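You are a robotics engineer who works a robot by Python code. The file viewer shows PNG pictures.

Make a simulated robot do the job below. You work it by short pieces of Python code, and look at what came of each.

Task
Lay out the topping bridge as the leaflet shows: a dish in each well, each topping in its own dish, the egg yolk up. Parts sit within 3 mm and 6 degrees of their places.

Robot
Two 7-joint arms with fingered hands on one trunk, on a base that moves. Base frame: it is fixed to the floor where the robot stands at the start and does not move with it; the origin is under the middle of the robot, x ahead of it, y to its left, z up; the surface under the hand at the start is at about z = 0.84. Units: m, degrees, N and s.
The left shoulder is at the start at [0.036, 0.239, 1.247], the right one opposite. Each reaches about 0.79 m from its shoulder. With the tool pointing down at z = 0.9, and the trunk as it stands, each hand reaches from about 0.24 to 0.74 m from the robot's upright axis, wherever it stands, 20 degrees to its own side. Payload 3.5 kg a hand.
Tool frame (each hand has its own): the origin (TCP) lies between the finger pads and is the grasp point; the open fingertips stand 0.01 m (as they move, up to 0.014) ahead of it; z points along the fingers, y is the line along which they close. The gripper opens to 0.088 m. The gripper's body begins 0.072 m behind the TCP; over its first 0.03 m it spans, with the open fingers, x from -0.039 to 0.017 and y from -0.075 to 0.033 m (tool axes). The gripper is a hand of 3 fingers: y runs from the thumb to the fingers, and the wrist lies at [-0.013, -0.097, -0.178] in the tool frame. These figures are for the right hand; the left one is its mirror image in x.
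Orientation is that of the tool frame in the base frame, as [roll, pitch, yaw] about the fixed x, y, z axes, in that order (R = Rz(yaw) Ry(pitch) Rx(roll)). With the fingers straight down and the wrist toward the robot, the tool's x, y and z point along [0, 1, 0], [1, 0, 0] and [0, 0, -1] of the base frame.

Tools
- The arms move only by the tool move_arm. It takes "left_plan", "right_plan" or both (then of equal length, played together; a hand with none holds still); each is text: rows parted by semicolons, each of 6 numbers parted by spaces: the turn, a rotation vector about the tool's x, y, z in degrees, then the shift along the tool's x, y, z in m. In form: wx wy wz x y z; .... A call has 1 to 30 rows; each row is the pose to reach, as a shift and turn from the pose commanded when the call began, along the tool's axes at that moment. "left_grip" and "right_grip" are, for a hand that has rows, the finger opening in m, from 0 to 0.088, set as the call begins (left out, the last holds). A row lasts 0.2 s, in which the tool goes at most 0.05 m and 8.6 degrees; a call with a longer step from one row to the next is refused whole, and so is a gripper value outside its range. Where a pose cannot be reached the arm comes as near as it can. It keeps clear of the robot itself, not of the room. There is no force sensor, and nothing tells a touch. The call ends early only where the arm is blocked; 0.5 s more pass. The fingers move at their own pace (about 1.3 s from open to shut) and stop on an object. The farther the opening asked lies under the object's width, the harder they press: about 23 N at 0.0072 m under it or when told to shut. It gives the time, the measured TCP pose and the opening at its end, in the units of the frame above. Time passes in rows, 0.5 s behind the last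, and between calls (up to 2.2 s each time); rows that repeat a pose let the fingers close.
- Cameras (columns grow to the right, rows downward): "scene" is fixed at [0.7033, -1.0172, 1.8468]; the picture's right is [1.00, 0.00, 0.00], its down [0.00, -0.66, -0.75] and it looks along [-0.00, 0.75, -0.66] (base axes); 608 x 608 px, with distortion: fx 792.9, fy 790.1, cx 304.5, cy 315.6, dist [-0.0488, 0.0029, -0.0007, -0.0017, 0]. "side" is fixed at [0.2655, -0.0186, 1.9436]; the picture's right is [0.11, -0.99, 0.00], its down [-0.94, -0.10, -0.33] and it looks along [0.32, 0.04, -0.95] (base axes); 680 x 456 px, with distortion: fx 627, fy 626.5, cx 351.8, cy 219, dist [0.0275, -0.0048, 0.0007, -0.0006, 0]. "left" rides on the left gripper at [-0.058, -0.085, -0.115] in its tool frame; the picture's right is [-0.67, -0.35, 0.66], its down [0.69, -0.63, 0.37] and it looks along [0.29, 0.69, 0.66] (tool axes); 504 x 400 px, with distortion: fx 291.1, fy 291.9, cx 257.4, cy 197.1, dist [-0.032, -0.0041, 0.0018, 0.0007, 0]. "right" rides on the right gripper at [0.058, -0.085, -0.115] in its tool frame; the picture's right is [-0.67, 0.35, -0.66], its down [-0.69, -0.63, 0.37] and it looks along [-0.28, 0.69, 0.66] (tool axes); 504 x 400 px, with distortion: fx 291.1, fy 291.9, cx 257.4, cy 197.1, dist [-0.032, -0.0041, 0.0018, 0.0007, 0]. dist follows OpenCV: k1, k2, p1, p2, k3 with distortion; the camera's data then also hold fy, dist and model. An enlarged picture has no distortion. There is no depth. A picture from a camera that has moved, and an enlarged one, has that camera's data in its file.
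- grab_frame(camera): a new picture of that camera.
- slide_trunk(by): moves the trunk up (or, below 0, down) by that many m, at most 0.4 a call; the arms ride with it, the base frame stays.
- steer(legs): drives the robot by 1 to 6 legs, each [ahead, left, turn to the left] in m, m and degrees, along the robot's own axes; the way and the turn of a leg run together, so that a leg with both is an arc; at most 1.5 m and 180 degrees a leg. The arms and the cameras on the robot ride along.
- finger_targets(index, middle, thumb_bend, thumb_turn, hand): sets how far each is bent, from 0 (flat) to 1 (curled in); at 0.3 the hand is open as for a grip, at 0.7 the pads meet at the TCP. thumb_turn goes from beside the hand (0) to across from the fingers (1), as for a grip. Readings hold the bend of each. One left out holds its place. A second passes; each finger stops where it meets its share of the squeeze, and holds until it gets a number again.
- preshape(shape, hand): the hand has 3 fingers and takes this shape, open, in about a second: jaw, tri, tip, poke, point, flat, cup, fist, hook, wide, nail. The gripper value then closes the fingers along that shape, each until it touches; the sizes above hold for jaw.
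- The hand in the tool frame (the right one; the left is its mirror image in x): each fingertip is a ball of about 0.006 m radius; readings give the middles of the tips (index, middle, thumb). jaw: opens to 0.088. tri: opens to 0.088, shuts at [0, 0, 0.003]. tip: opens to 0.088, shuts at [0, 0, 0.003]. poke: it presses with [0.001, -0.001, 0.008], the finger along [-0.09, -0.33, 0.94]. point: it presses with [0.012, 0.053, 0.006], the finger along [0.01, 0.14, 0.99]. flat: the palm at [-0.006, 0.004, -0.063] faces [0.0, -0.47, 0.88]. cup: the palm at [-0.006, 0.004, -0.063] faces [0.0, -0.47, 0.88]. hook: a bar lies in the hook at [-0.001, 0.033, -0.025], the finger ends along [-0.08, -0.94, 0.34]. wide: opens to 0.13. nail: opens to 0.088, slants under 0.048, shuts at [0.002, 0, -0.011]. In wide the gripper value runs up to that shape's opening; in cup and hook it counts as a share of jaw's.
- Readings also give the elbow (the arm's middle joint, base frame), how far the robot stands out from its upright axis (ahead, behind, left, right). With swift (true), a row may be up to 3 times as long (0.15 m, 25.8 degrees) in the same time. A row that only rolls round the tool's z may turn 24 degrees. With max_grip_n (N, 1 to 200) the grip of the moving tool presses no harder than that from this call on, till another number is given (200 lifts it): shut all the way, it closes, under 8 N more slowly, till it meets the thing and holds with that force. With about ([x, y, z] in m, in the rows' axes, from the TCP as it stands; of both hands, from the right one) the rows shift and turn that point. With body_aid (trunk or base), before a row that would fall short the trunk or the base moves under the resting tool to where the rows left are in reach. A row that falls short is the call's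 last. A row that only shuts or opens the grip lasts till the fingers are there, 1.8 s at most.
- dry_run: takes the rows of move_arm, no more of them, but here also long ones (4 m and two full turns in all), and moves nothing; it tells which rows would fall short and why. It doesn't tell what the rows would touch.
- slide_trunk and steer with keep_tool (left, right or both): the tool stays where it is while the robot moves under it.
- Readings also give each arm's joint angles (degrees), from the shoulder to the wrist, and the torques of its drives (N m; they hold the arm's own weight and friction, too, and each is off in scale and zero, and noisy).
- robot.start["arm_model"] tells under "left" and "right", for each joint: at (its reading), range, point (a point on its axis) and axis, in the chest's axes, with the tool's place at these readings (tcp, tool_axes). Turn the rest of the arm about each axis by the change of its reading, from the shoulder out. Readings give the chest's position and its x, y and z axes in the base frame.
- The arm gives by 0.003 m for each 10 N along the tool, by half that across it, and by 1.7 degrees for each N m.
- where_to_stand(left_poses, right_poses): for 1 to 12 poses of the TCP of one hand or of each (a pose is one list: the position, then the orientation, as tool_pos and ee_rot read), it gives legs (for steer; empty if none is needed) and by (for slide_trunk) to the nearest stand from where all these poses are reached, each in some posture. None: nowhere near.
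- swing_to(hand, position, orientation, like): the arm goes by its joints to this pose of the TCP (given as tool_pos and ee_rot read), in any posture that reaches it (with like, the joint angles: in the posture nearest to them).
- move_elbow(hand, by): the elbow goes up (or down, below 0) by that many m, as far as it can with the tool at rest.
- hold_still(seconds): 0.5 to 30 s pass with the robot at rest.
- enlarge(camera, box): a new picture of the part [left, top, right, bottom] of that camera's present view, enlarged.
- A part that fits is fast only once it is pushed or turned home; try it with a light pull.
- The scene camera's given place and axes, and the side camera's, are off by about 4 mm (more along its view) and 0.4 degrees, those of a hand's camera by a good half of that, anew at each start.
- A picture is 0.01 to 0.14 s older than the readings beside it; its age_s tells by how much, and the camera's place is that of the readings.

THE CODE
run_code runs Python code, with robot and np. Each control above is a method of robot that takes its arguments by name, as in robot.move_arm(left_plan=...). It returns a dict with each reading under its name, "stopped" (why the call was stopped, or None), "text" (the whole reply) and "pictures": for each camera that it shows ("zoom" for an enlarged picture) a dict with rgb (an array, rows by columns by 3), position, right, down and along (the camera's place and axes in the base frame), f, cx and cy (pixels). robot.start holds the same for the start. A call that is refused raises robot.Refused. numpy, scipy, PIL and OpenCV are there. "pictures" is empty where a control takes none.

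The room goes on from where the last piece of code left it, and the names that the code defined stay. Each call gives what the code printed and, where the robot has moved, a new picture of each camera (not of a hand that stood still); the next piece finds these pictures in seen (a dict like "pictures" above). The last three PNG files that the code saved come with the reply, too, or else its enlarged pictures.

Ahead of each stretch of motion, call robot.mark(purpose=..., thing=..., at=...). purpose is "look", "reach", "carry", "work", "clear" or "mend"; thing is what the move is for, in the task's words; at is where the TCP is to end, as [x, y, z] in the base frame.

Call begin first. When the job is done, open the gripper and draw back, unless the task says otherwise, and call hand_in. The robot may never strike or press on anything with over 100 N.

Request:
begin()

```text
The code runs in /workdir/runs/start0.
time_s: 0.0
left_tool_pos: [0.4702, 0.3063, 1.0939]
left_ee_rot: [-179.9, -0.1, 89.9]
left_width: 0.0878
left_shape: jaw
left_bend: [0.3, 0.3, 0.3, 0.97]
left_fingertips: [[-0.0057, 0.0491, 0.0023], [0.0082, 0.0512, 0.003], [-0.0003, -0.05, 0.0023]]
left_joint angles: [34.3, 25.7, 12.3, 120.0, 91.4, -155.2, 76.7]
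left_joint torques: [9.38, 5.63, 1.19, 3.19, 0.08, -0.04, 0.14]
left_elbow: [0.2173, 0.3556, 1.0319]
right_tool_pos: [0.5251, -0.1954, 1.1822]
right_ee_rot: [-180.0, 0.0, 89.9]
right_width: 0.0874
right_shape: jaw
right_bend: [0.3, 0.3, 0.3, 0.97]
right_fingertips: [[0.004, 0.0495, 0.0017], [-0.009, 0.0501, 0.0029], [-0.0003, -0.0506, 0.0008]]
right_joint angles: [90.7, 68.7, -67.8, 107.6, -135.1, 91.6, -145.2]
right_joint torques: [12.04, 3.63, 6.21, -1.4, -0.33, -0.22, 0.07]
right_elbow: [0.2597, -0.4414, 1.3302]
trunk travel left (down, up): [-0.32, 0.134]
robot x, y, heading: [-0.0018, 0.0019, 0.0]
stands out: [0.589, 0.23, 0.419, 0.505]
chest position: [-0.0121, -0.0002, 1.2454]
chest axes: [[0.9986, 0.0, -0.0521], [0.0, 1.0, 0.0], [0.0521, 0.0, 0.9986]]
at 0 s; pictures: scene, right, left, side
```

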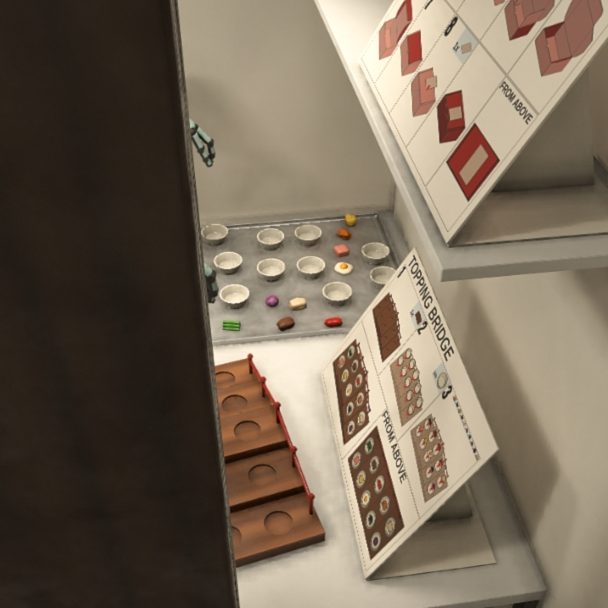

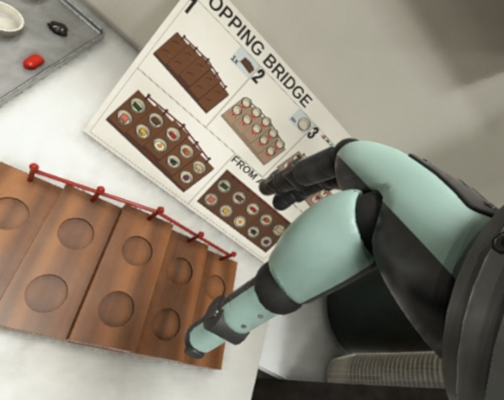

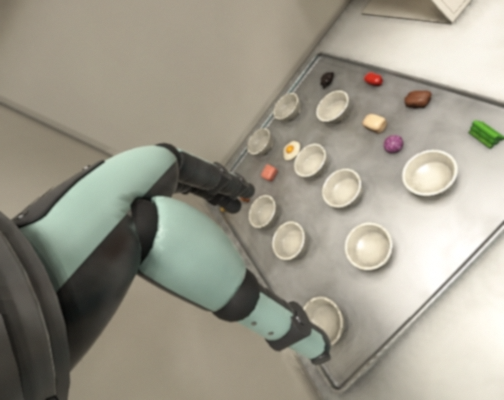

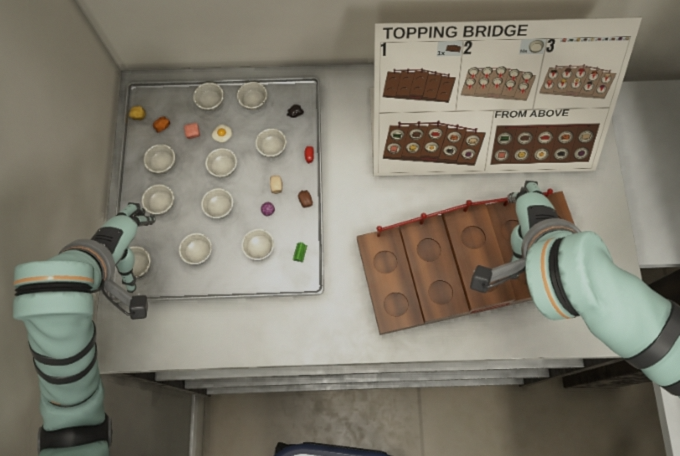

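```python
import numpy as np, cv2
from PIL import Image
print(robot.start.keys())
def save(p,name):
    Image.fromarray(np.asarray(p['rgb']).astype(np.uint8)).save(name)
r=robot.enlarge(camera='side',box=[365,10,650,185]); z=r['pictures']['zoom']; print({k:v for k,v in z.items() if k!='rgb'}, z['rgb'].shape); save(z,'a.png')
r=robot.enlarge(camera='side',box=[485,105,605,175]); z=r['pictures']['zoom']; save(z,'b.png')
r=robot.enlarge(camera='side',box=[110,70,335,305]); z=r['pictures']['zoom']; save(z,'c.png')
print(robot.start['arm_model'])
print(r['text'])
```

```text
dict_keys(['stopped', 'text', 'time_s', 'left_tool_pos', 'left_ee_rot', 'left_width', 'left_shape', 'left_bend', 'left_fingertips', 'left_joint angles', 'left_joint torques', 'left_elbow', 'right_tool_pos', 'right_ee_rot', 'right_width', 'right_shape', 'right_bend', 'right_fingertips', 'right_joint angles', 'right_joint torques', 'right_elbow', 'trunk travel left (down, up)', 'robot x, y, heading', 'stands out', 'chest position', 'chest axes', 'pictures', 'arm_model'])
{'position': array([ 0.2655, -0.0186,  1.9436]), 'right': array([ 0.1101, -0.9939,  0.    ]), 'down': array([-0.9397, -0.1041, -0.3257]), 'along': array([ 0.3237,  0.0358, -0.9455]), 'f': 1504.1, 'cx': -31.8, 'cy': 518.6, 'age_s': 0.084} (455, 680, 3)
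{'left': {'at': [34.3, 25.69, 12.32, 119.97, 91.39, -155.18, 76.73], 'range': [[-66.0, 170.0], [-23.0, 147.0], [-147.0, 147.0], [2.0, 144.0], [-164.0, 164.0], [-164.0, 164.0], [-172.0, 172.0]], 'point': [[0.0368, 0.173, 0.0011], [0.048, 0.2394, 0.0044], [0.0985, 0.274, -0.062], [0.2391, 0.3555, -0.1993], [0.3013, 0.3505, -0.1264], [0.3797, 0.3186, 0.0486], [0.4151, 0.3186, 0.0065]], 'axis': [[0.0008, -0.9553, -0.2955], [0.8247, -0.1665, 0.5405], [-0.5592, -0.3827, 0.7354], [0.2583, -0.9233, -0.2841], [-0.4031, 0.1642, -0.9003], [-0.967, -0.199, -0.1589], [-0.643, -0.0003, 0.7659]], 'slides': [False, False, False, False, False, False, False], 'tcp': [0.4858, 0.306, -0.1239], 'tool_axes': [[-0.0003, 1.0, 0.0001], [0.9986, 0.0003, 0.0526], [0.0526, 0.0002, -0.9986]]}, 'right': {'at': [90.73, 68.7, -67.8, 107.65, -135.14, 91.61, -145.23], 'range': [[-66.0, 170.0], [-23.0, 147.0], [-147.0, 147.0], [2.0, 144.0], [-164.0, 164.0], [-164.0, 164.0], [-172.0, 172.0]], 'point': [[0.0368, -0.173, 0.0011], [0.0566, -0.2344, 0.0204], [0.1128, -0.3018, 0.0421], [0.2646, -0.4397, 0.0986], [0.3335, -0.3758, 0.1179], [0.4301, -0.2087, 0.141], [0.4655, -0.2087, 0.0989]], 'axis': [[-0.0008, -0.9553, 0.2955], [0.0152, -0.2955, -0.9552], [0.6216, -0.7455, 0.2405], [-0.3099, 0.0479, 0.9496], [0.4971, 0.8595, 0.1189], [-0.0562, 0.7113, -0.7006], [0.6436, 0.0002, -0.7654]], 'slides': [False, False, False, False, False, False, False], 'tcp': [0.5363, -0.196, -0.0314], 'tool_axes': [[-0.0003, 1.0, 0.0], [0.9986, 0.0003, 0.0534], [0.0534, 0.0001, -0.9986]]}}
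1.94 times; it has an f, cx and cy of its own
at 0 s; pictures: a.png, b.png, c.png
```

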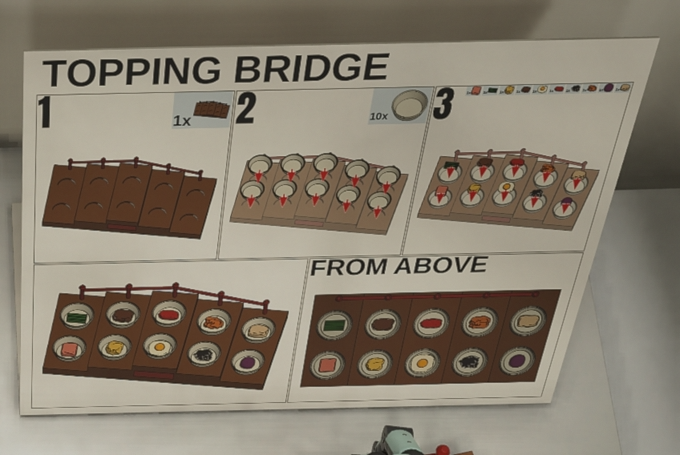

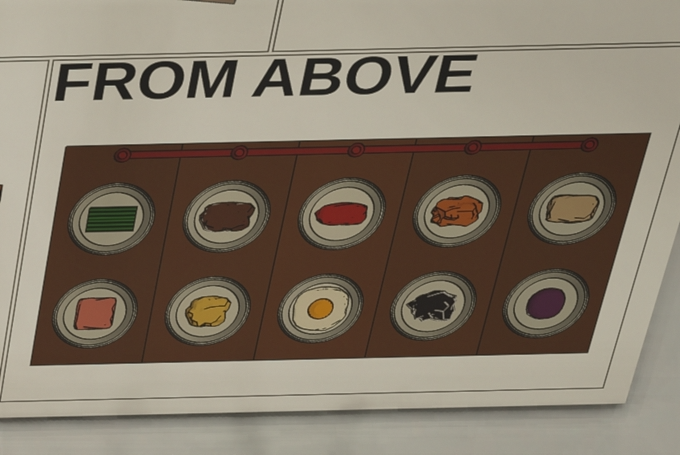

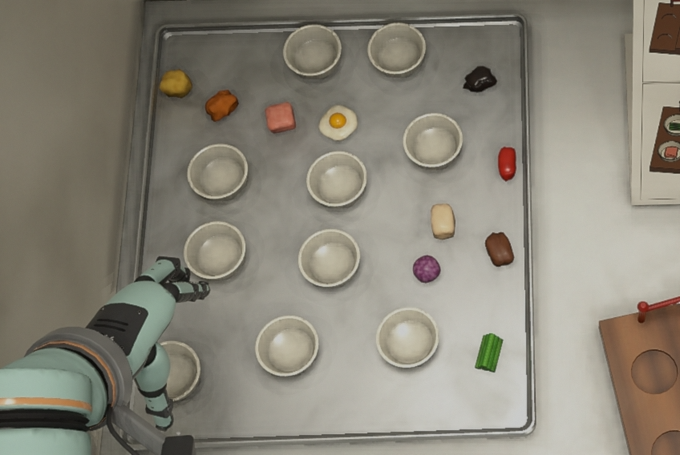

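```python
r=robot.enlarge(camera='side',box=[488,118,552,170]); z=r['pictures']['zoom']; save(z,'a.png'); print(z['rgb'].shape, r['text'])
r=robot.enlarge(camera='side',box=[378,110,492,172]); z=r['pictures']['zoom']; save(z,'b.png')
r=robot.enlarge(camera='side',box=[535,30,640,105]); z=r['pictures']['zoom']; save(z,'c.png')
```

```text
(455, 680, 3) 8.76 times; it has an f, cx and cy of its own
at 0 s; pictures: a.png, b.png, c.png
```

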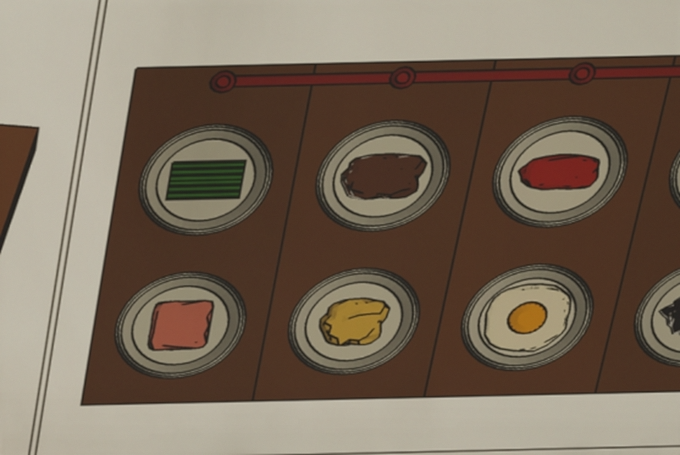

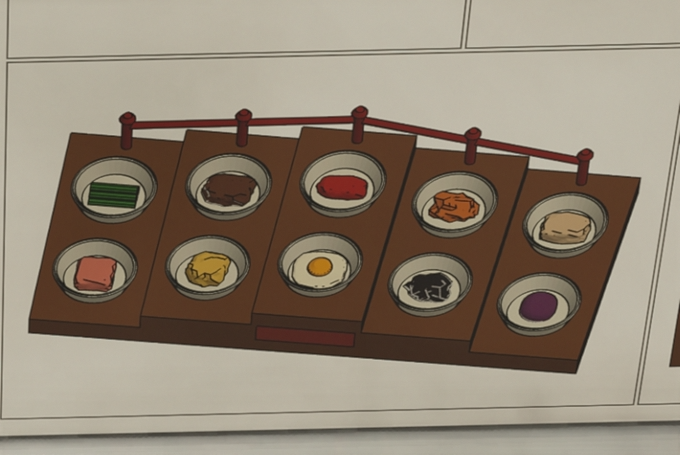

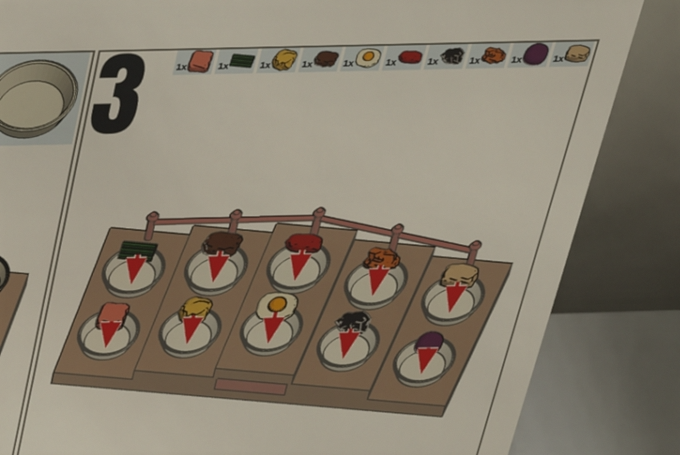

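```python
r=robot.enlarge(camera='scene',box=[315,330,505,585]); z=r['pictures']['zoom']; save(z,'a.png'); print(z['rgb'].shape, r['text'])
r=robot.enlarge(camera='scene',box=[195,200,405,345]); z=r['pictures']['zoom']; save(z,'b.png')
r=robot.enlarge(camera='side',box=[345,175,605,345]); z=r['pictures']['zoom']; save(z,'c.png')
```

```text
(608, 608, 3) 2.35 times; it has an f, cx and cy of its own
at 0 s; pictures: a.png, b.png, c.png
```

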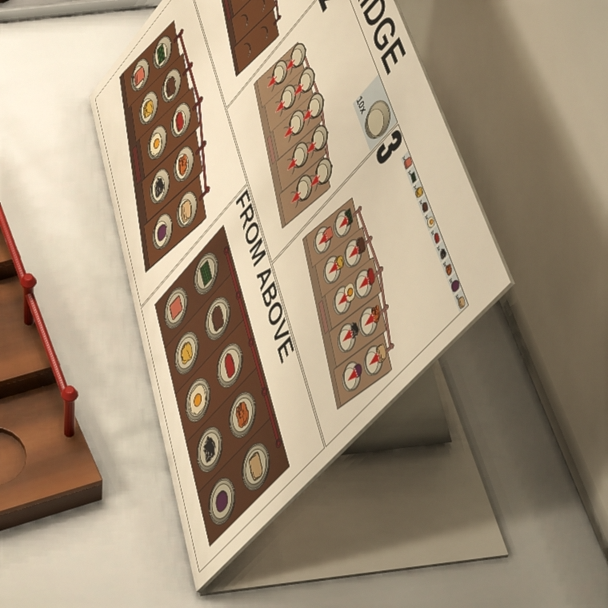

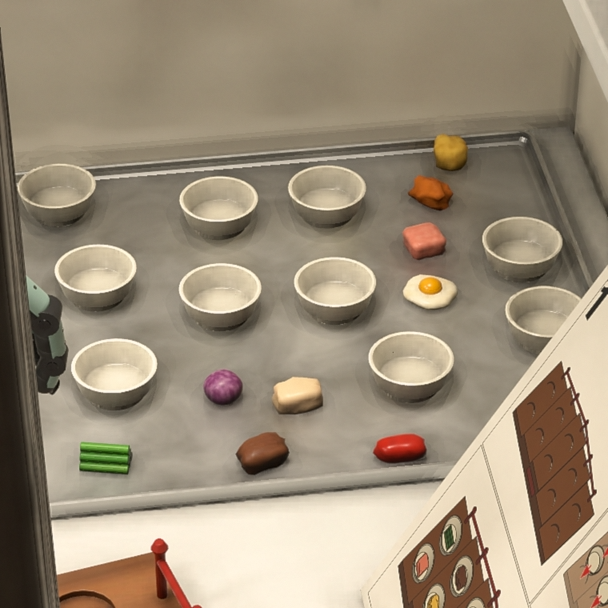

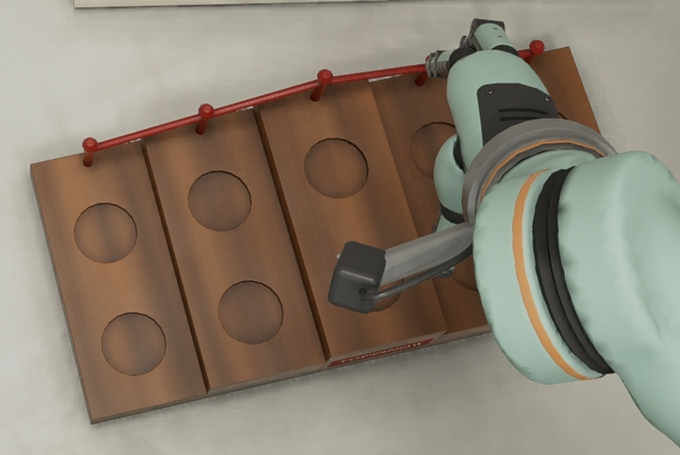

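```python
import pickle, os
from scipy.spatial.transform import Rotation as Rot
from scipy.optimize import least_squares
np.set_printoptions(precision=4,suppress=True,linewidth=160)
for k,p in robot.start['pictures'].items():
    print(k,{a:b for a,b in p.items() if a!='rgb'})
def Rc(p): return np.array([p['right'],p['down'],p['along']],float)
def proj(p,X):
    X=np.atleast_2d(np.asarray(X,float)); c=(X-p['position'])@Rc(p).T
    x=c[:,0]/c[:,2]; y=c[:,1]/c[:,2]
    d=p.get('dist')
    if d is not None:
        k1,k2,p1,p2,k3=d; r2=x*x+y*y; s=1+k1*r2+k2*r2**2+k3*r2**3
        x,y=x*s+2*p1*x*y+p2*(r2+2*x*x), y*s+p1*(r2+2*y*y)+2*p2*x*y
    return np.stack([p['f']*x+p['cx'],p.get('fy',p['f'])*y+p['cy']],1)
def ray(p,uv):
    uv=np.atleast_2d(np.asarray(uv,float))
    K=np.array([[p['f'],0,p['cx']],[0,p.get('fy',p['f']),p['cy']],[0,0,1.]])
    d=p.get('dist'); d=np.zeros(5) if d is None else np.array(d,float)
    n=cv2.undistortPoints(uv.reshape(-1,1,2),K,d).reshape(-1,2)
    v=np.c_[n,np.ones(len(n))]@Rc(p)
    return v/np.linalg.norm(v,axis=1,keepdims=True)
def onz(p,uv,z):
    v=ray(p,uv); t=(z-p['position'][2])/v[:,2]; return p['position']+v*t[:,None]
def tri(obs):
    A=np.zeros((3,3));b=np.zeros(3);L=[]
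    for p,uv in obs:
        v=ray(p,uv)[0]; M=np.eye(3)-np.outer(v,v); A+=M; b+=M@p['position']; L.append((M,p['position']))
    X=np.linalg.solve(A,b); return X,[np.linalg.norm(M@(X-o)) for M,o in L]
Z={}
def zoom(cam,box,name=None):
    z=robot.enlarge(camera=cam,box=list(map(int,box)))['pictures']['zoom']
    if name: Z[name]=z; save(z,name+'.png')
    return z
S0=robot.start['pictures']
zoom('left',[220,40,504,300],'L0a'); zoom('right',[0,140,260,390],'R0a'); zoom('right',[130,120,330,280],'R0b')
for k in Z: print(k,Z[k]['rgb'].shape,{a:b for a,b in Z[k].items() if a!='rgb'})
```

```text
scene {'position': array([ 0.7033, -1.0172,  1.8468]), 'right': array([1.    , 0.0035, 0.    ]), 'down': array([ 0.0023, -0.6564, -0.7544]), 'along': array([-0.0027,  0.7544, -0.6564]), 'f': 792.9, 'cx': 304.5, 'cy': 315.6, 'fy': 790.1, 'dist': array([-0.0488,  0.0029, -0.0007, -0.0017,  0.    ]), 'model': 'radial', 'age_s': 0.086}
right {'position': array([ 0.44  , -0.1362,  1.2968]), 'right': array([ 0.3491, -0.67  ,  0.6551]), 'down': array([-0.6307, -0.6851, -0.3647]), 'along': array([ 0.6931, -0.2859, -0.6617]), 'f': 291.1, 'cx': 257.4, 'cy': 197.1, 'fy': 291.9, 'dist': array([-0.032 , -0.0041,  0.0018,  0.0007,  0.    ]), 'model': 'radial', 'age_s': 0.07}
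left {'position': array([0.3851, 0.2479, 1.2092]), 'right': array([-0.3488, -0.6693, -0.6561]), 'down': array([-0.6302,  0.6856, -0.3644]), 'along': array([ 0.6937,  0.2864, -0.6609]), 'f': 291.1, 'cx': 257.4, 'cy': 197.1, 'fy': 291.9, 'dist': array([-0.032 , -0.0041,  0.0018,  0.0007,  0.    ]), 'model': 'radial', 'age_s': 0.069}
side {'position': array([ 0.2655, -0.0186,  1.9436]), 'right': array([ 0.1101, -0.9939,  0.    ]), 'down': array([-0.9397, -0.1041, -0.3257]), 'along': array([ 0.3237,  0.0358, -0.9455]), 'f': 627.0, 'cx': 351.8, 'cy': 219.0, 'fy': 626.5, 'dist': array([ 0.0275, -0.0048,  0.0007, -0.0006,  0.    ]), 'model': 'radial', 'age_s': 0.084}
L0a (396, 504, 3) {'position': array([0.3851, 0.2479, 1.2092]), 'right': array([-0.3488, -0.6693, -0.6561]), 'down': array([-0.6302,  0.6856, -0.3644]), 'along': array([ 0.6937,  0.2864, -0.6609]), 'f': 427.6, 'cx': 102.4, 'cy': 240.8, 'age_s': 0.069}
R0a (396, 504, 3) {'position': array([ 0.44  , -0.1362,  1.2968]), 'right': array([ 0.3491, -0.67  ,  0.6551]), 'down': array([-0.6307, -0.6851, -0.3647]), 'along': array([ 0.6931, -0.2859, -0.6617]), 'f': 441.1, 'cx': 414.0, 'cy': 89.9, 'age_s': 0.07}
R0b (396, 504, 3) {'position': array([ 0.44  , -0.1362,  1.2968]), 'right': array([ 0.3491, -0.67  ,  0.6551]), 'down': array([-0.6307, -0.6851, -0.3647]), 'along': array([ 0.6931, -0.2859, -0.6617]), 'f': 714.6, 'cx': 320.5, 'cy': 191.0, 'age_s': 0.07}
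at 0 s; pictures: L0a.png, R0a.png, R0b.png
```

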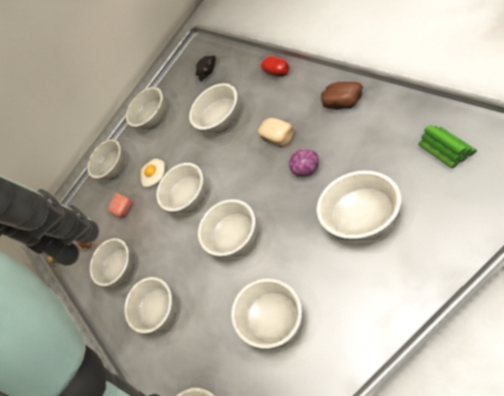

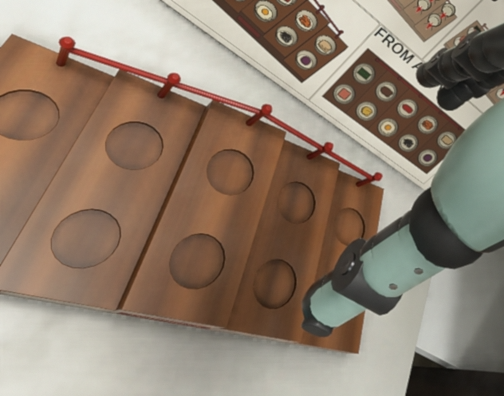

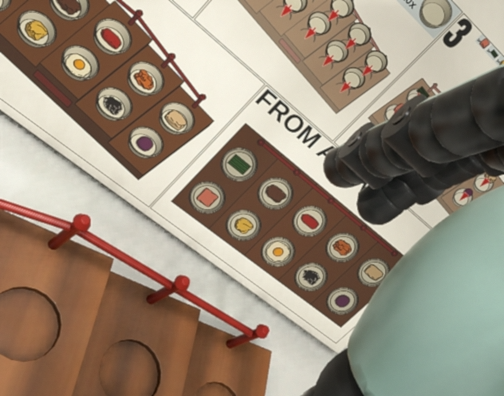

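```python
import time
SZ={'scene':(608,608),'side':(680,456),'left':(504,400),'right':(504,400)}
F0={k:S0[k] for k in S0}
def hires(cam,box=None,s=4,name=None):
    W,H=SZ[cam]
    if box is None: box=[0,0,W,H]
    l,t,r,b=box
    f=F0[cam]['f']*s
    cx=(F0[cam]['cx']-l)*s; cy=(F0[cam]['cy']-t)*s
    ow,oh=int((r-l)*s),int((b-t)*s)
    out=np.zeros((oh,ow,3),np.float32); wt=np.zeros((oh,ow),np.float32)
    tw,th=W/s/1.12,H/s/1.12
    nx=int(np.ceil((r-l)/tw)); ny=int(np.ceil((b-t)/th))
    for i in range(nx):
        for j in range(ny):
            mx=l+(i+.5)*(r-l)/nx; my=t+(j+.5)*(b-t)/ny
            bx=[max(0,mx-tw/2),max(0,my-th/2),min(W,mx+tw/2),min(H,my+th/2)]
            z=robot.enlarge(camera=cam,box=[int(round(v)) for v in bx])['pictures']['zoom']
            k=f/z['f']; M=np.array([[k,0,cx-k*z['cx']],[0,k,cy-k*z['cy']]])
            im=np.asarray(z['rgb']).astype(np.float32); h,w=im.shape[:2]
            yy,xx=np.mgrid[:h,:w]; m=np.minimum(np.minimum(xx,w-1-xx),np.minimum(yy,h-1-yy)).astype(np.float32).clip(0,30)
            mw=cv2.warpAffine(m,M,(ow,oh),flags=cv2.INTER_LINEAR)
            out+=cv2.warpAffine(im,M,(ow,oh),flags=cv2.INTER_CUBIC,borderMode=cv2.BORDER_REPLICATE)*mw[...,None]; wt+=mw
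    p={'rgb':(out/np.maximum(wt,1e-6)[...,None]).clip(0,255).astype(np.uint8),'position':np.array(z['position']),'right':np.array(z['right']),'down':np.array(z['down']),'along':np.array(z['along']),'f':f,'cx':cx,'cy':cy,'cam':cam}
    if name: Z[name]=p
    return p
t0=time.time()
hires('side',[105,60,345,310],5,'sideT'); print(time.time()-t0)
hires('side',[345,175,605,345],5,'sideB')
hires('scene',[195,200,405,345],5,'scT')
hires('scene',[205,340,345,580],5,'scB')
hires('left',[210,40,504,400],4,'L0')
hires('right',[0,0,300,390],4,'R0')
print(time.time()-t0)
save(Z['sideT'],'a.png'); save(Z['L0'],'b.png'); save(Z['R0'],'c.png')
```

```text
9.468831300735474
52.03912353515625
at 0 s; pictures: a.png, b.png, c.png
```

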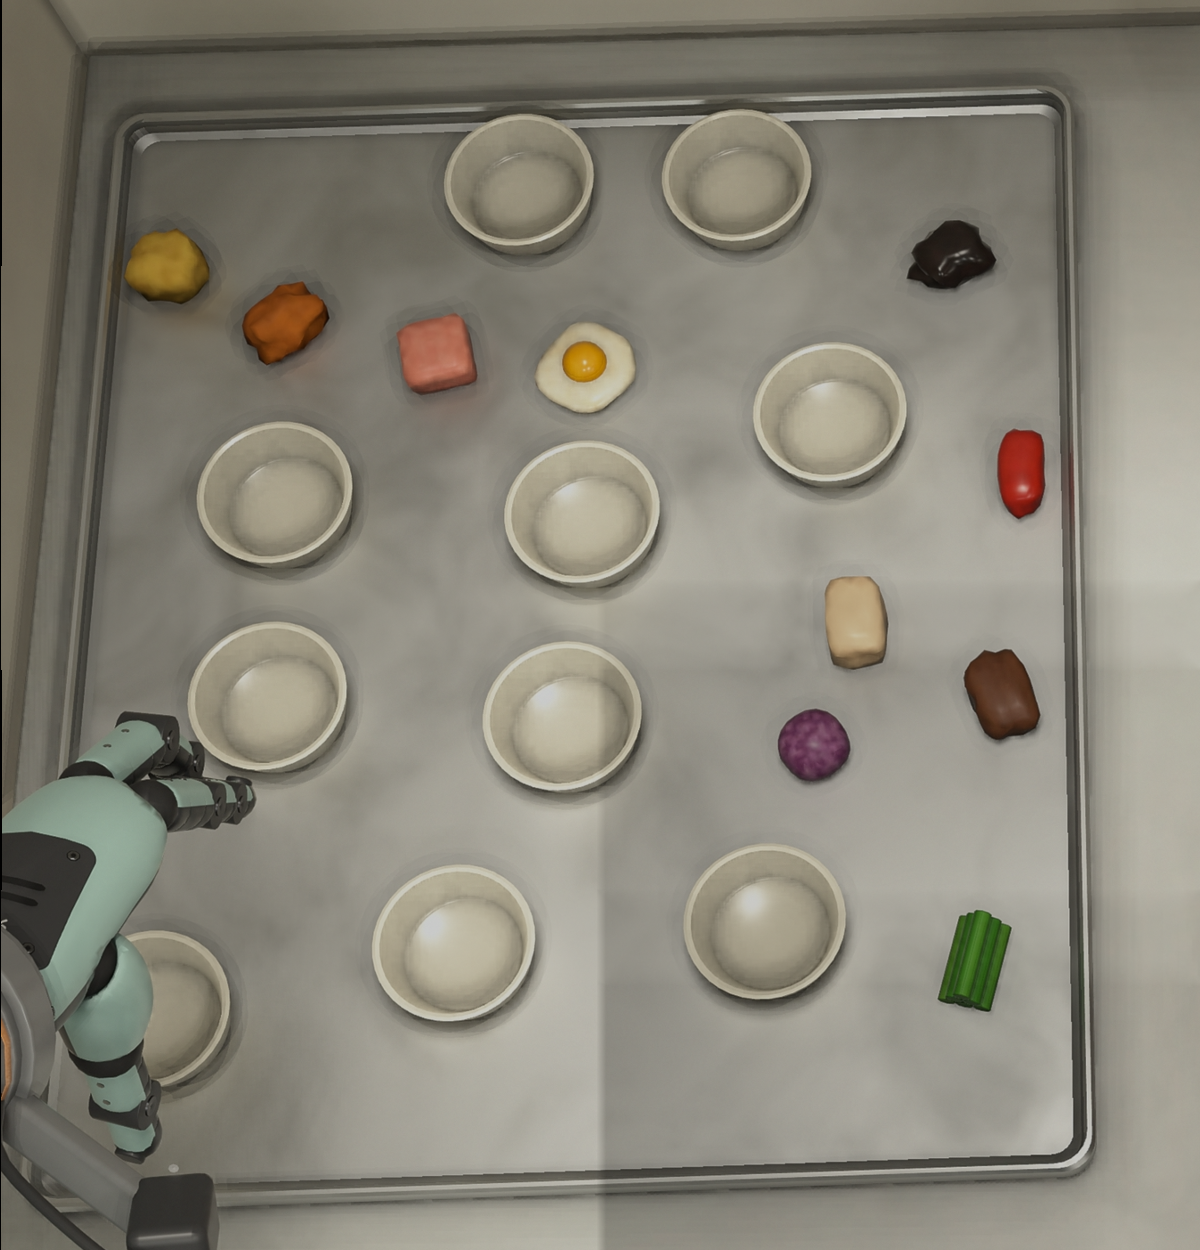

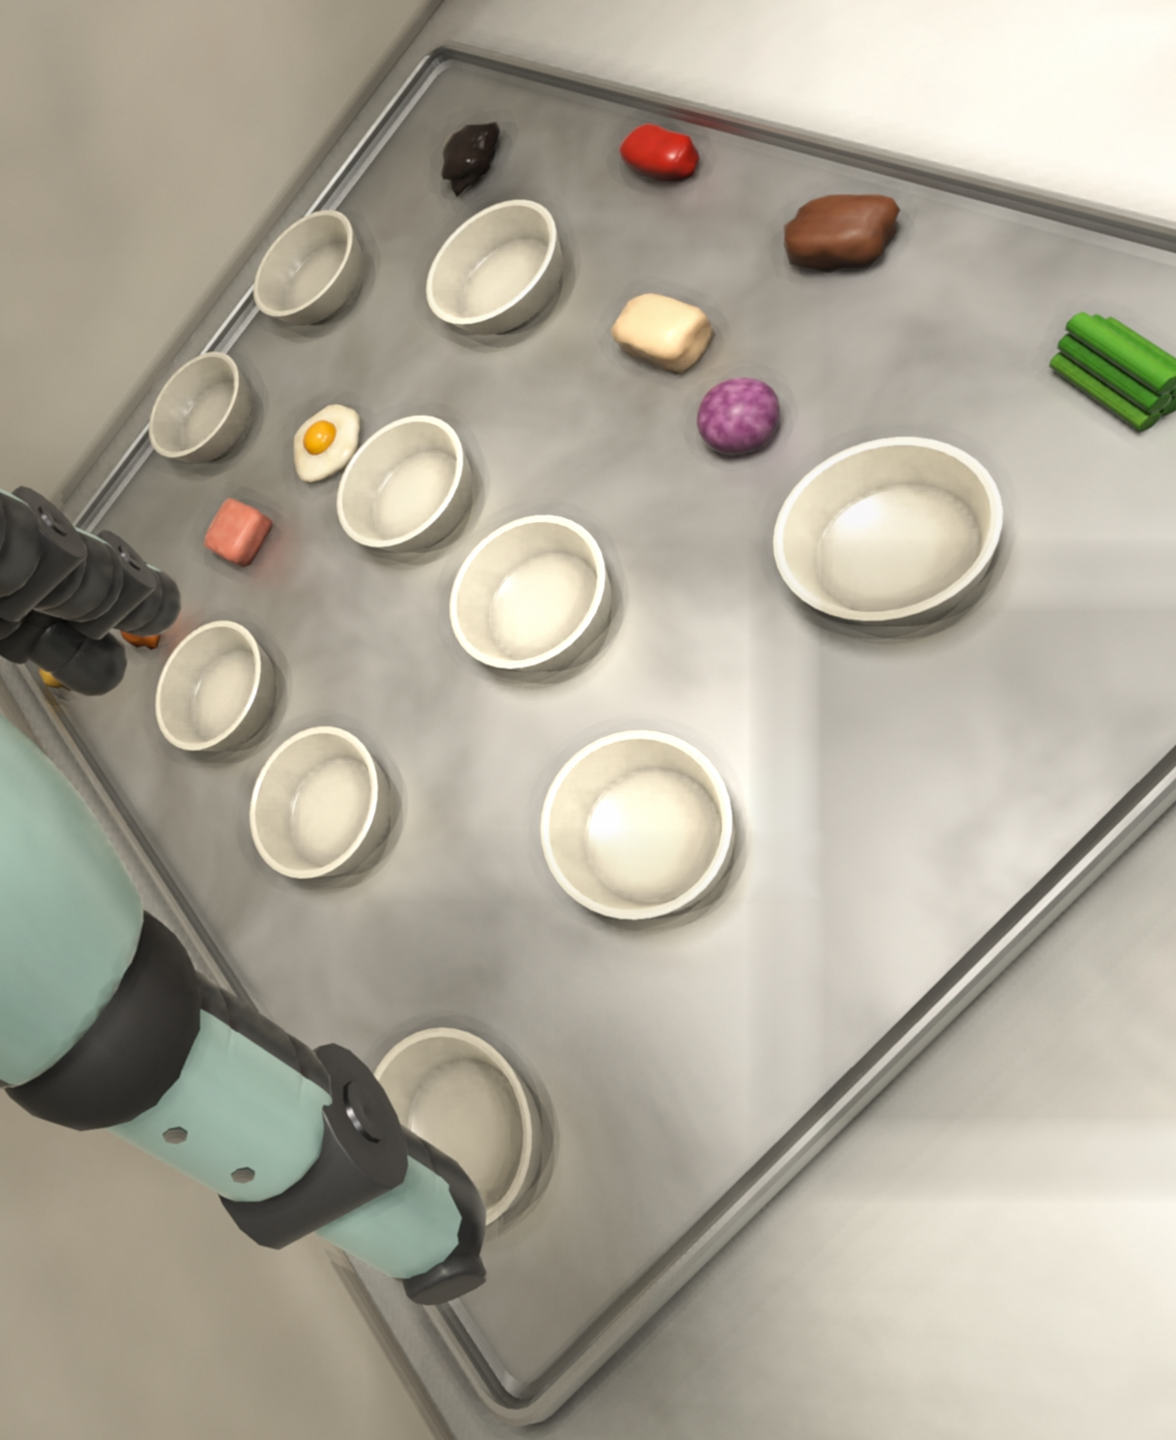

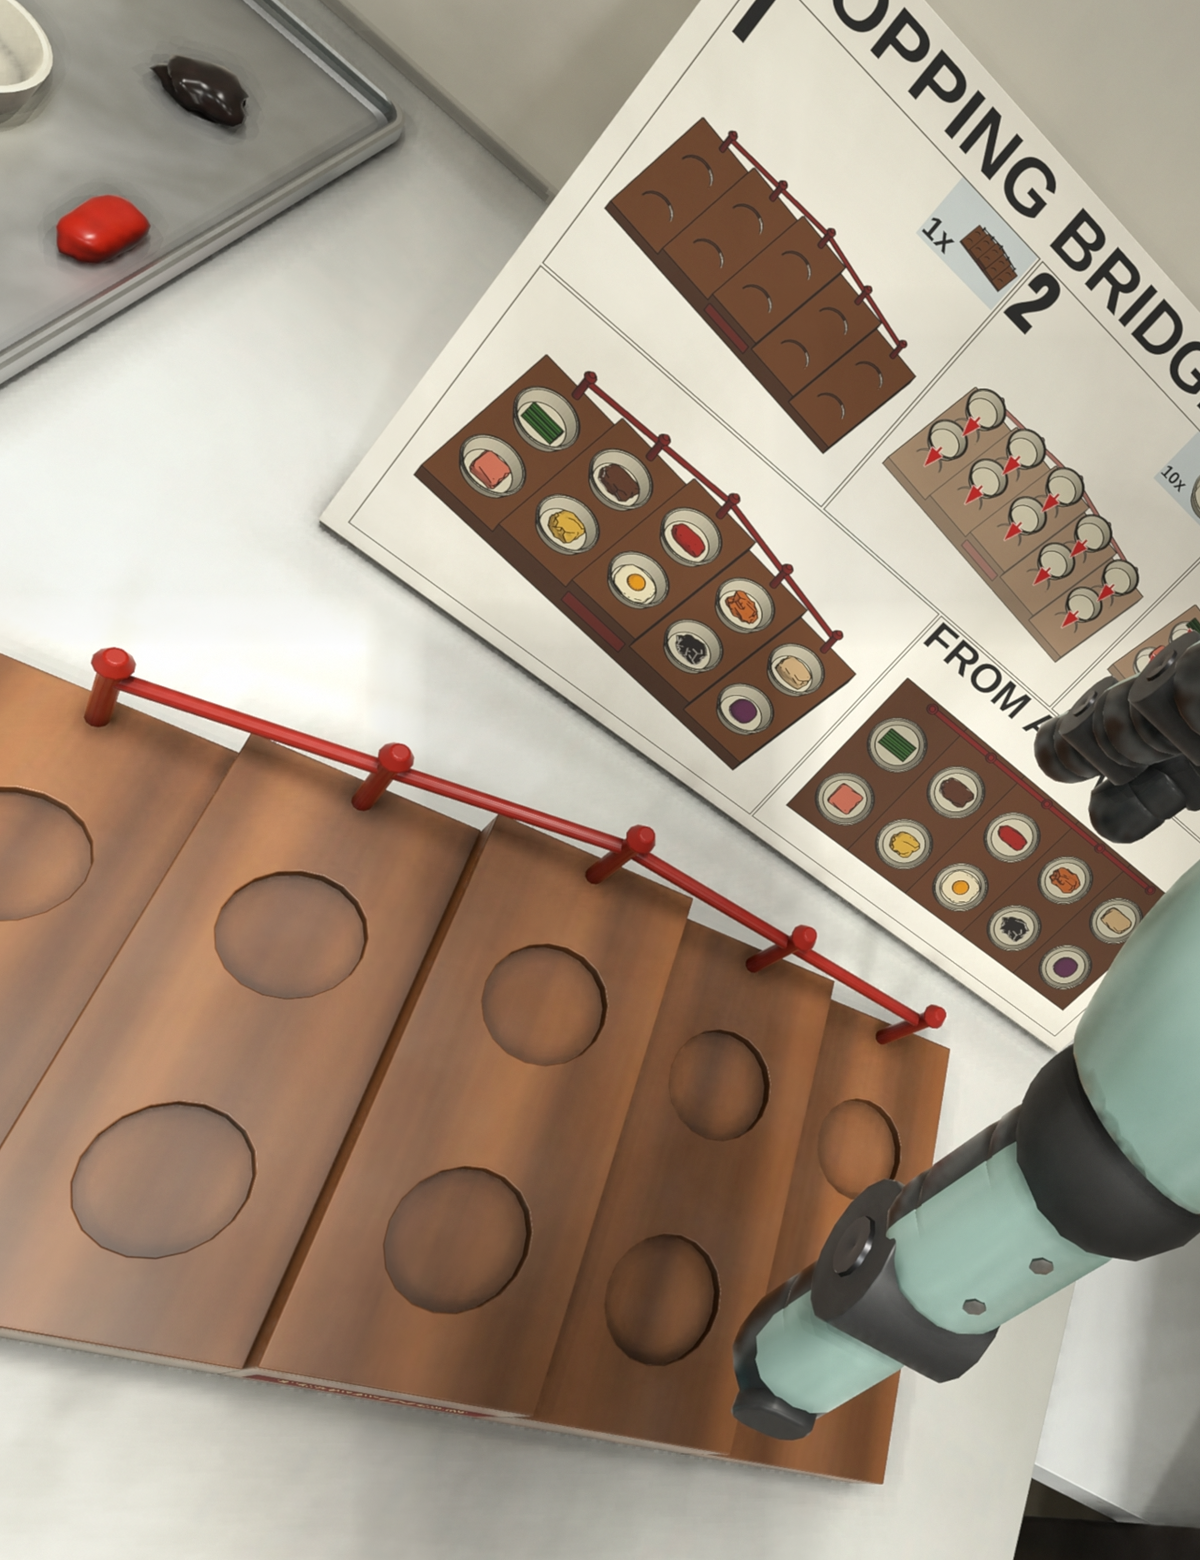

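```python
save(Z['sideB'],'a.png'); save(Z['scT'],'b.png'); save(Z['scB'],'c.png')
```

```text
at 0 s; pictures: a.png, b.png, c.png
```

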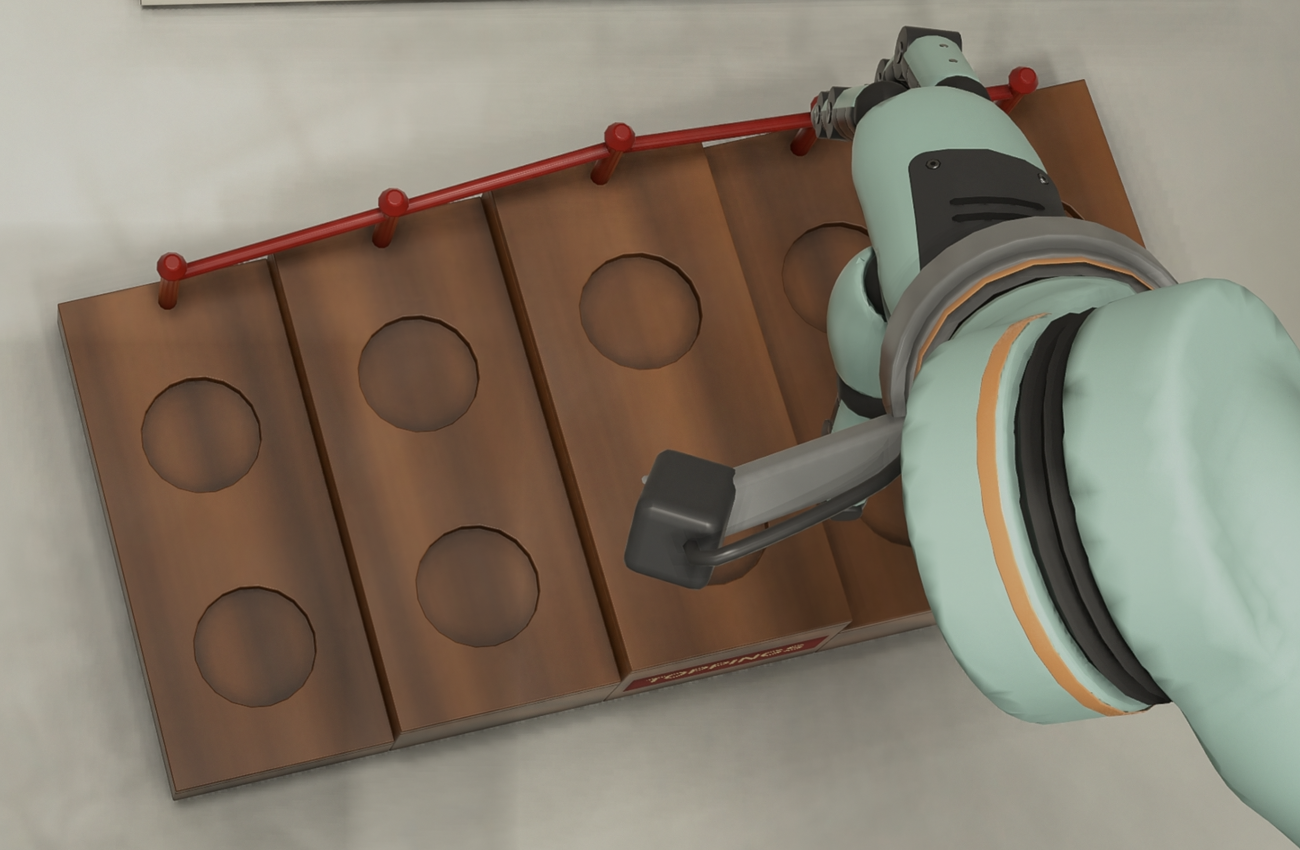

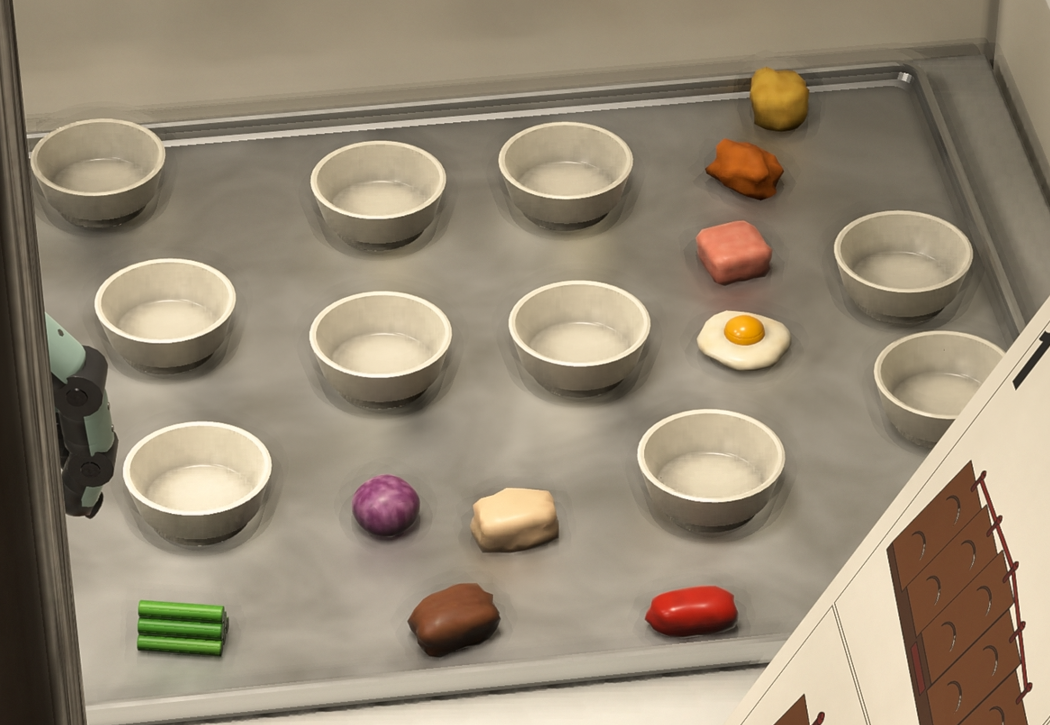

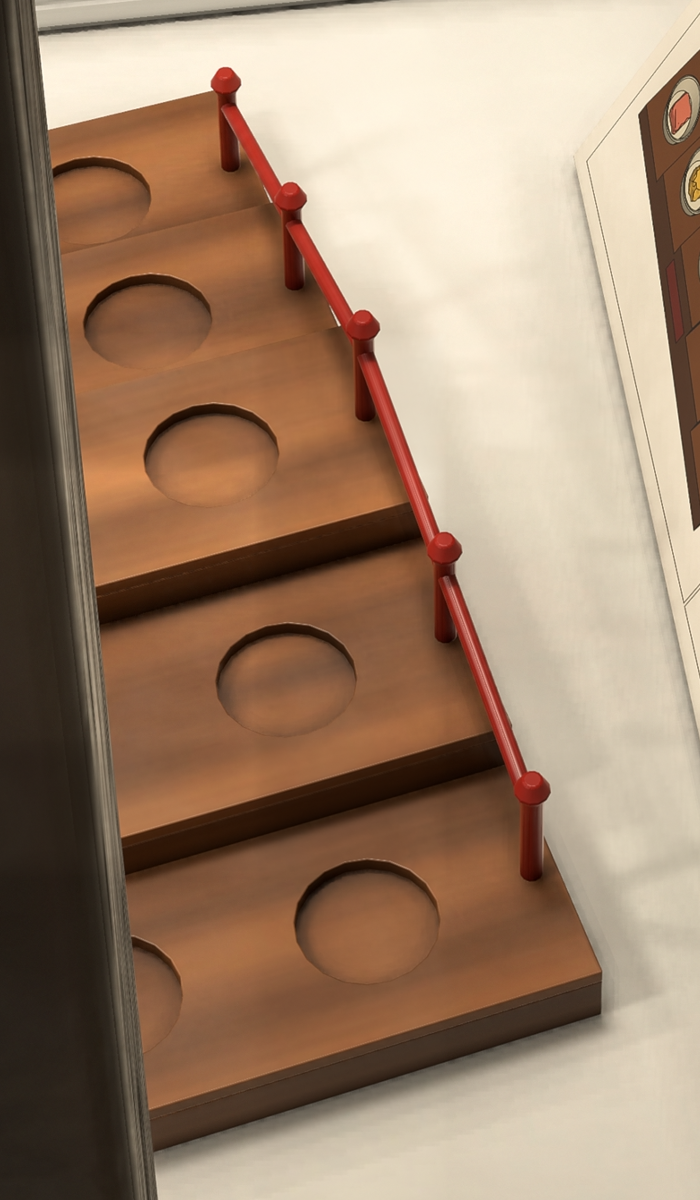

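```python
dS=[(519,179),(736,175),(829,411),(582,511),(275,492),(267,696),(562,715),(454,942),(764,920),(155,1008)]
dC=[(903,252),(943,375),(711,456),(580,324),(566,161),(378,181),(380,334),(165,300),(197,469),(98,158)]
dL=[(196,405),(303,265),(493,264),(402,482),(208,685),(314,802),(528,591),(637,824),(888,528),(450,1125)]
D0=[]
for a,b,c in zip(dS,dC,dL):
    X,e=tri([(Z['sideT'],a),(Z['scT'],b),(Z['L0'],c)]); D0.append(X); print(X,np.array(e))
D0=np.array(D0)
print('posts')
pS=[(172,264),(393,200),(620,134),None,(1023,78)]
pC=[(226,73),(291,188),(363,317),(444,539),(533,779)]
pR=[(115,657),(397,752),(643,833),(805,933),(936,1012)]
for a,b,c in zip(pS,pC,pR):
    o=[(Z['scB'],b),(Z['R0'],c)]+([(Z['sideB'],a)] if a else [])
    print(*tri(o))
print('wells back')
wS=[(201,434),(419,374),(641,311),(840,280),None]
wC=[(92,202),(148,322),(211,456),(286,680),(367,921)]
wR=[(8,853),(291,934),(544,1004),(719,1085),(859,1150)]
for a,b,c in zip(wS,wC,wR):
    o=[(Z['scB'],b),(Z['R0'],c)]+([(Z['sideB'],a)] if a else [])
    print(*tri(o))
print(*tri([(Z['sideB'],(477,586)),(Z['R0'],(163,1180))]))
print('corner top',*tri([(Z['sideB'],(1085,80)),(Z['R0'],(949,1048)),(Z['scB'],(602,970))]))
```

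```text
[0.8529 0.3301 0.863 ] [0.005  0.0075 0.006 ]
[0.8642 0.2465 0.863 ] [0.005  0.0078 0.0065]
[0.7689 0.1945 0.8613] [0.0041 0.0066 0.0048]
[0.7174 0.2806 0.8611] [0.0042 0.0067 0.0049]
[0.7116 0.3969 0.8624] [0.0046 0.0075 0.0062]
[0.631  0.3829 0.8608] [0.0044 0.0073 0.0056]
[0.6359 0.273  0.8609] [0.004  0.0067 0.0045]
[0.5459 0.2963 0.8595] [0.0042 0.0062 0.0038]
[0.5669 0.1861 0.8594] [0.0036 0.006  0.0032]
[0.5092 0.398  0.8606] [0.005  0.0065 0.0049]
posts
[ 0.6093 -0.0284  0.9008] [np.float64(0.0042779842239543606), np.float64(0.0031377262928786536), np.float64(0.0022427601335231117)]
[ 0.6353 -0.1016  0.9184] [np.float64(0.0038256462779979357), np.float64(0.003083546729825769), np.float64(0.0022715775983999597)]
[ 0.6615 -0.1754  0.9362] [np.float64(0.003783325475918676), np.float64(0.003385714113545214), np.float64(0.0023004125538782323)]
[ 0.6868 -0.2477  0.9163] [np.float64(0.002981710582236161), np.float64(0.002981710582236277)]
[ 0.7138 -0.323   0.8997] [np.float64(0.003067195925332451), np.float64(0.003145653544689768), np.float64(0.002106985896390901)]
wells back
[ 0.562  -0.0457  0.8545] [np.float64(0.004506763491810555), np.float64(0.002903276589686767), np.float64(0.002174214491306251)]
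[ 0.5873 -0.1191  0.8724] [np.float64(0.00397774625391079), np.float64(0.003270993292905338), np.float64(0.0026848455990706494)]
[ 0.6134 -0.1932  0.8906] [np.float64(0.003812418531215713), np.float64(0.0031451386058982175), np.float64(0.0027277138755429026)]
[ 0.6393 -0.267   0.8726] [np.float64(0.003363374000402758), np.float64(0.0025211714394074705), np.float64(0.002162727433575604)]
[ 0.6646 -0.3405  0.854 ] [np.float64(0.0022236574814298335), np.float64(0.0022236574814299055)]
[ 0.5078 -0.1417  0.9063] [np.float64(0.0001696600289618247), np.float64(0.00016966002896163417)]
corner top [ 0.7339 -0.3583  0.8564] [np.float64(0.0024755157604365763), np.float64(0.0031872029238407405), np.float64(0.0029900044483035307)]
at 0 s; pictures: none, as the robot has not moved
```

```python
from scipy.ndimage import map_coordinates, gaussian_filter, gaussian_filter1d
def gray(p):
    if 'g' not in p: p['g']=gaussian_filter(np.asarray(p['rgb']).astype(np.float32).mean(2),0.7)
    return p['g']
def circle_edges(p,c,R,sign,win=0.003,n=72,minG=1.5):
    g=gray(p); H,W=g.shape; pts=[]
    rs=np.linspace(R-win,R+win,61)
    for a in np.linspace(0,2*np.pi,n,endpoint=False):
        X=c+np.outer(rs,[np.cos(a),np.sin(a),0]); uv=proj(p,X)
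        if uv[:,0].min()<3 or uv[:,1].min()<3 or uv[:,0].max()>W-4 or uv[:,1].max()>H-4: continue
        v=map_coordinates(g,[uv[:,1],uv[:,0]],order=1)
        step=np.linalg.norm(uv[1]-uv[0])
        d=sign*gaussian_filter1d(v,max(0.6/step,0.5),order=1)/step
        i=np.argmax(d)
        if i<2 or i>len(rs)-3 or d[i]<minG: continue
        o=0.5*(d[i-1]-d[i+1])/(d[i-1]-2*d[i]+d[i+1]-1e-9)
        pts.append(uv[i]+o*(uv[i+1]-uv[i-1])/2)
    return np.array(pts).reshape(-1,2)
def fitc(P,R=None,c0=None):
    c0=P[:,:2].mean(0) if c0 is None else c0[:2]
    if R is None:
        f=lambda q:np.linalg.norm(P[:,:2]-q[:2],axis=1)-q[2]; q0=[*c0,0.025]
    else:
        f=lambda q:np.linalg.norm(P[:,:2]-q[:2],axis=1)-R; q0=c0
    s=least_squares(f,q0,loss='cauchy',f_scale=0.0002); return s.x,f(s.x)
def findcircle(p,uv,z,R,sign,wins=(0.004,0.002,0.0012),free=True,tol=0.0005):
    c=onz(p,uv,z)[0]
    for w in wins:
        e=circle_edges(p,c,R,sign,w)
        if len(e)<8: return None
        q,res=fitc(onz(p,e,z),None if free else R,c); c=np.array([q[0],q[1],z])
        if free: R=q[2]
    ok=abs(res)<tol
    return c,R,e[ok]
E=[]
for nm,L in (('sideT',dS),('scT',dC),('L0',dL)):
    for i,uv in enumerate(L):
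        r=findcircle(Z[nm],uv,0.861,0.028,-1)
        print(nm,i,r[0],round(r[1],4),len(r[2])); E.append((nm,('d',i),r[2]))
wells={'sideB':{(0,1):(201,434),(1,1):(419,374),(2,1):(641,311),(0,0):(255,646),(1,0):(477,586)},
 'scB':{(0,1):(92,202),(1,1):(148,322),(2,1):(211,456),(3,1):(286,680),(4,1):(367,921)},
 'R0':{(0,1):(8,853),(1,1):(291,934),(2,1):(544,1004),(3,1):(719,1085),(4,1):(859,1150),(1,0):(163,1180),(2,0):(457,1240),(3,0):(662,1299)}}
LV=[0,1,2,1,0]
for nm in wells:
    for k,uv in wells[nm].items():
        r=findcircle(Z[nm],uv,0.8545+0.018*LV[k[0]],0.0215,1,wins=(0.003,0.0015,0.001))
        print(nm,k,r[0],round(r[1],4),len(r[2])); E.append((nm,('w',)+k,r[2]))
def draw(nm,out):
    im=Z[nm]['rgb'].copy()
    for n,k,e in E:
        if n==nm:
            for u in e: cv2.circle(im,(int(round(u[0])),int(round(u[1]))),1,(0,0,255) if k[0]=='d' else (0,255,0),-1)
    Image.fromarray(im).save(out)
draw('scT','a.png');draw('scB','b.png');draw('sideB','c.png')
```

```text
sideT 0 [0.859  0.3291 0.861 ] 0.0292 68
sideT 1 [0.8705 0.2447 0.861 ] 0.0292 67
sideT 2 [0.7731 0.1928 0.861 ] 0.0292 72
sideT 3 [0.7217 0.2794 0.861 ] 0.0292 72
sideT 4 [0.7168 0.3962 0.861 ] 0.0292 70
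sideT 5 [0.6357 0.3817 0.861 ] 0.0292 71
sideT 6 [0.6399 0.272  0.861 ] 0.0292 72
sideT 7 [0.5497 0.2952 0.861 ] 0.0292 72
sideT 8 [0.57   0.1854 0.861 ] 0.0292 68
sideT 9 [0.5133 0.399  0.861 ] 0.0292 43
scT 0 [0.8472 0.3251 0.861 ] 0.0289 72
scT 1 [0.8589 0.2417 0.861 ] 0.0288 52
scT 2 [0.763  0.1899 0.861 ] 0.029 72
scT 3 [0.7116 0.2751 0.861 ] 0.029 72
scT 4 [0.7059 0.3906 0.861 ] 0.0289 72
scT 5 [0.6256 0.3759 0.861 ] 0.029 72
scT 6 [0.6305 0.2675 0.861 ] 0.029 72
scT 7 [0.5409 0.2899 0.861 ] 0.029 72
scT 8 [0.5618 0.1813 0.861 ] 0.029 72
scT 9 [0.5041 0.3923 0.861 ] 0.029 68
L0 0 [0.8642 0.3377 0.861 ] 0.0299 71
L0 1 [0.8757 0.2518 0.861 ] 0.0298 69
L0 2 [0.7765 0.1984 0.861 ] 0.0298 72
L0 3 [0.724  0.2859 0.861 ] 0.0298 72
L0 4 [0.7188 0.4048 0.861 ] 0.0299 72
L0 5 [0.6361 0.3893 0.861 ] 0.0298 72
L0 6 [0.6408 0.2778 0.861 ] 0.0298 72
L0 7 [0.5491 0.3005 0.861 ] 0.0297 72
L0 8 [0.5703 0.1895 0.861 ] 0.0296 72
L0 9 [0.5115 0.4058 0.861 ] 0.0298 44
sideB (0, 1) [ 0.564  -0.0458  0.8545] 0.0216 72
sideB (1, 1) [ 0.5899 -0.1201  0.8725] 0.0216 72
sideB (2, 1) [ 0.6159 -0.1944  0.8905] 0.0215 72
sideB (0, 0) [ 0.4897 -0.0717  0.8545] 0.0216 72
sideB (1, 0) [ 0.5156 -0.1459  0.8725] 0.0216 72
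scB (0, 1) [ 0.5574 -0.0489  0.8545] 0.0216 41
scB (1, 1) [ 0.5838 -0.1218  0.8725] 0.0213 68
scB (2, 1) [ 0.6101 -0.1952  0.8905] 0.0213 59
scB (3, 1) [ 0.6363 -0.2686  0.8725] 0.0213 72
scB (4, 1) [ 0.6626 -0.3423  0.8545] 0.0214 66
R0 (0, 1) [ 0.5629 -0.0423  0.8545] 0.0215 36
R0 (1, 1) [ 0.589  -0.1164  0.8725] 0.0215 72
R0 (2, 1) [ 0.6152 -0.1906  0.8905] 0.0215 72
R0 (3, 1) [ 0.6411 -0.2648  0.8725] 0.0216 72
R0 (4, 1) [ 0.6673 -0.3393  0.8545] 0.0214 59
R0 (1, 0) [ 0.5147 -0.1424  0.8725] 0.0216 72
R0 (2, 0) [ 0.5408 -0.2166  0.8905] 0.0215 72
R0 (3, 0) [ 0.5669 -0.291   0.8725] 0.0214 72
at 0 s; pictures: a.png, b.png, c.png
```

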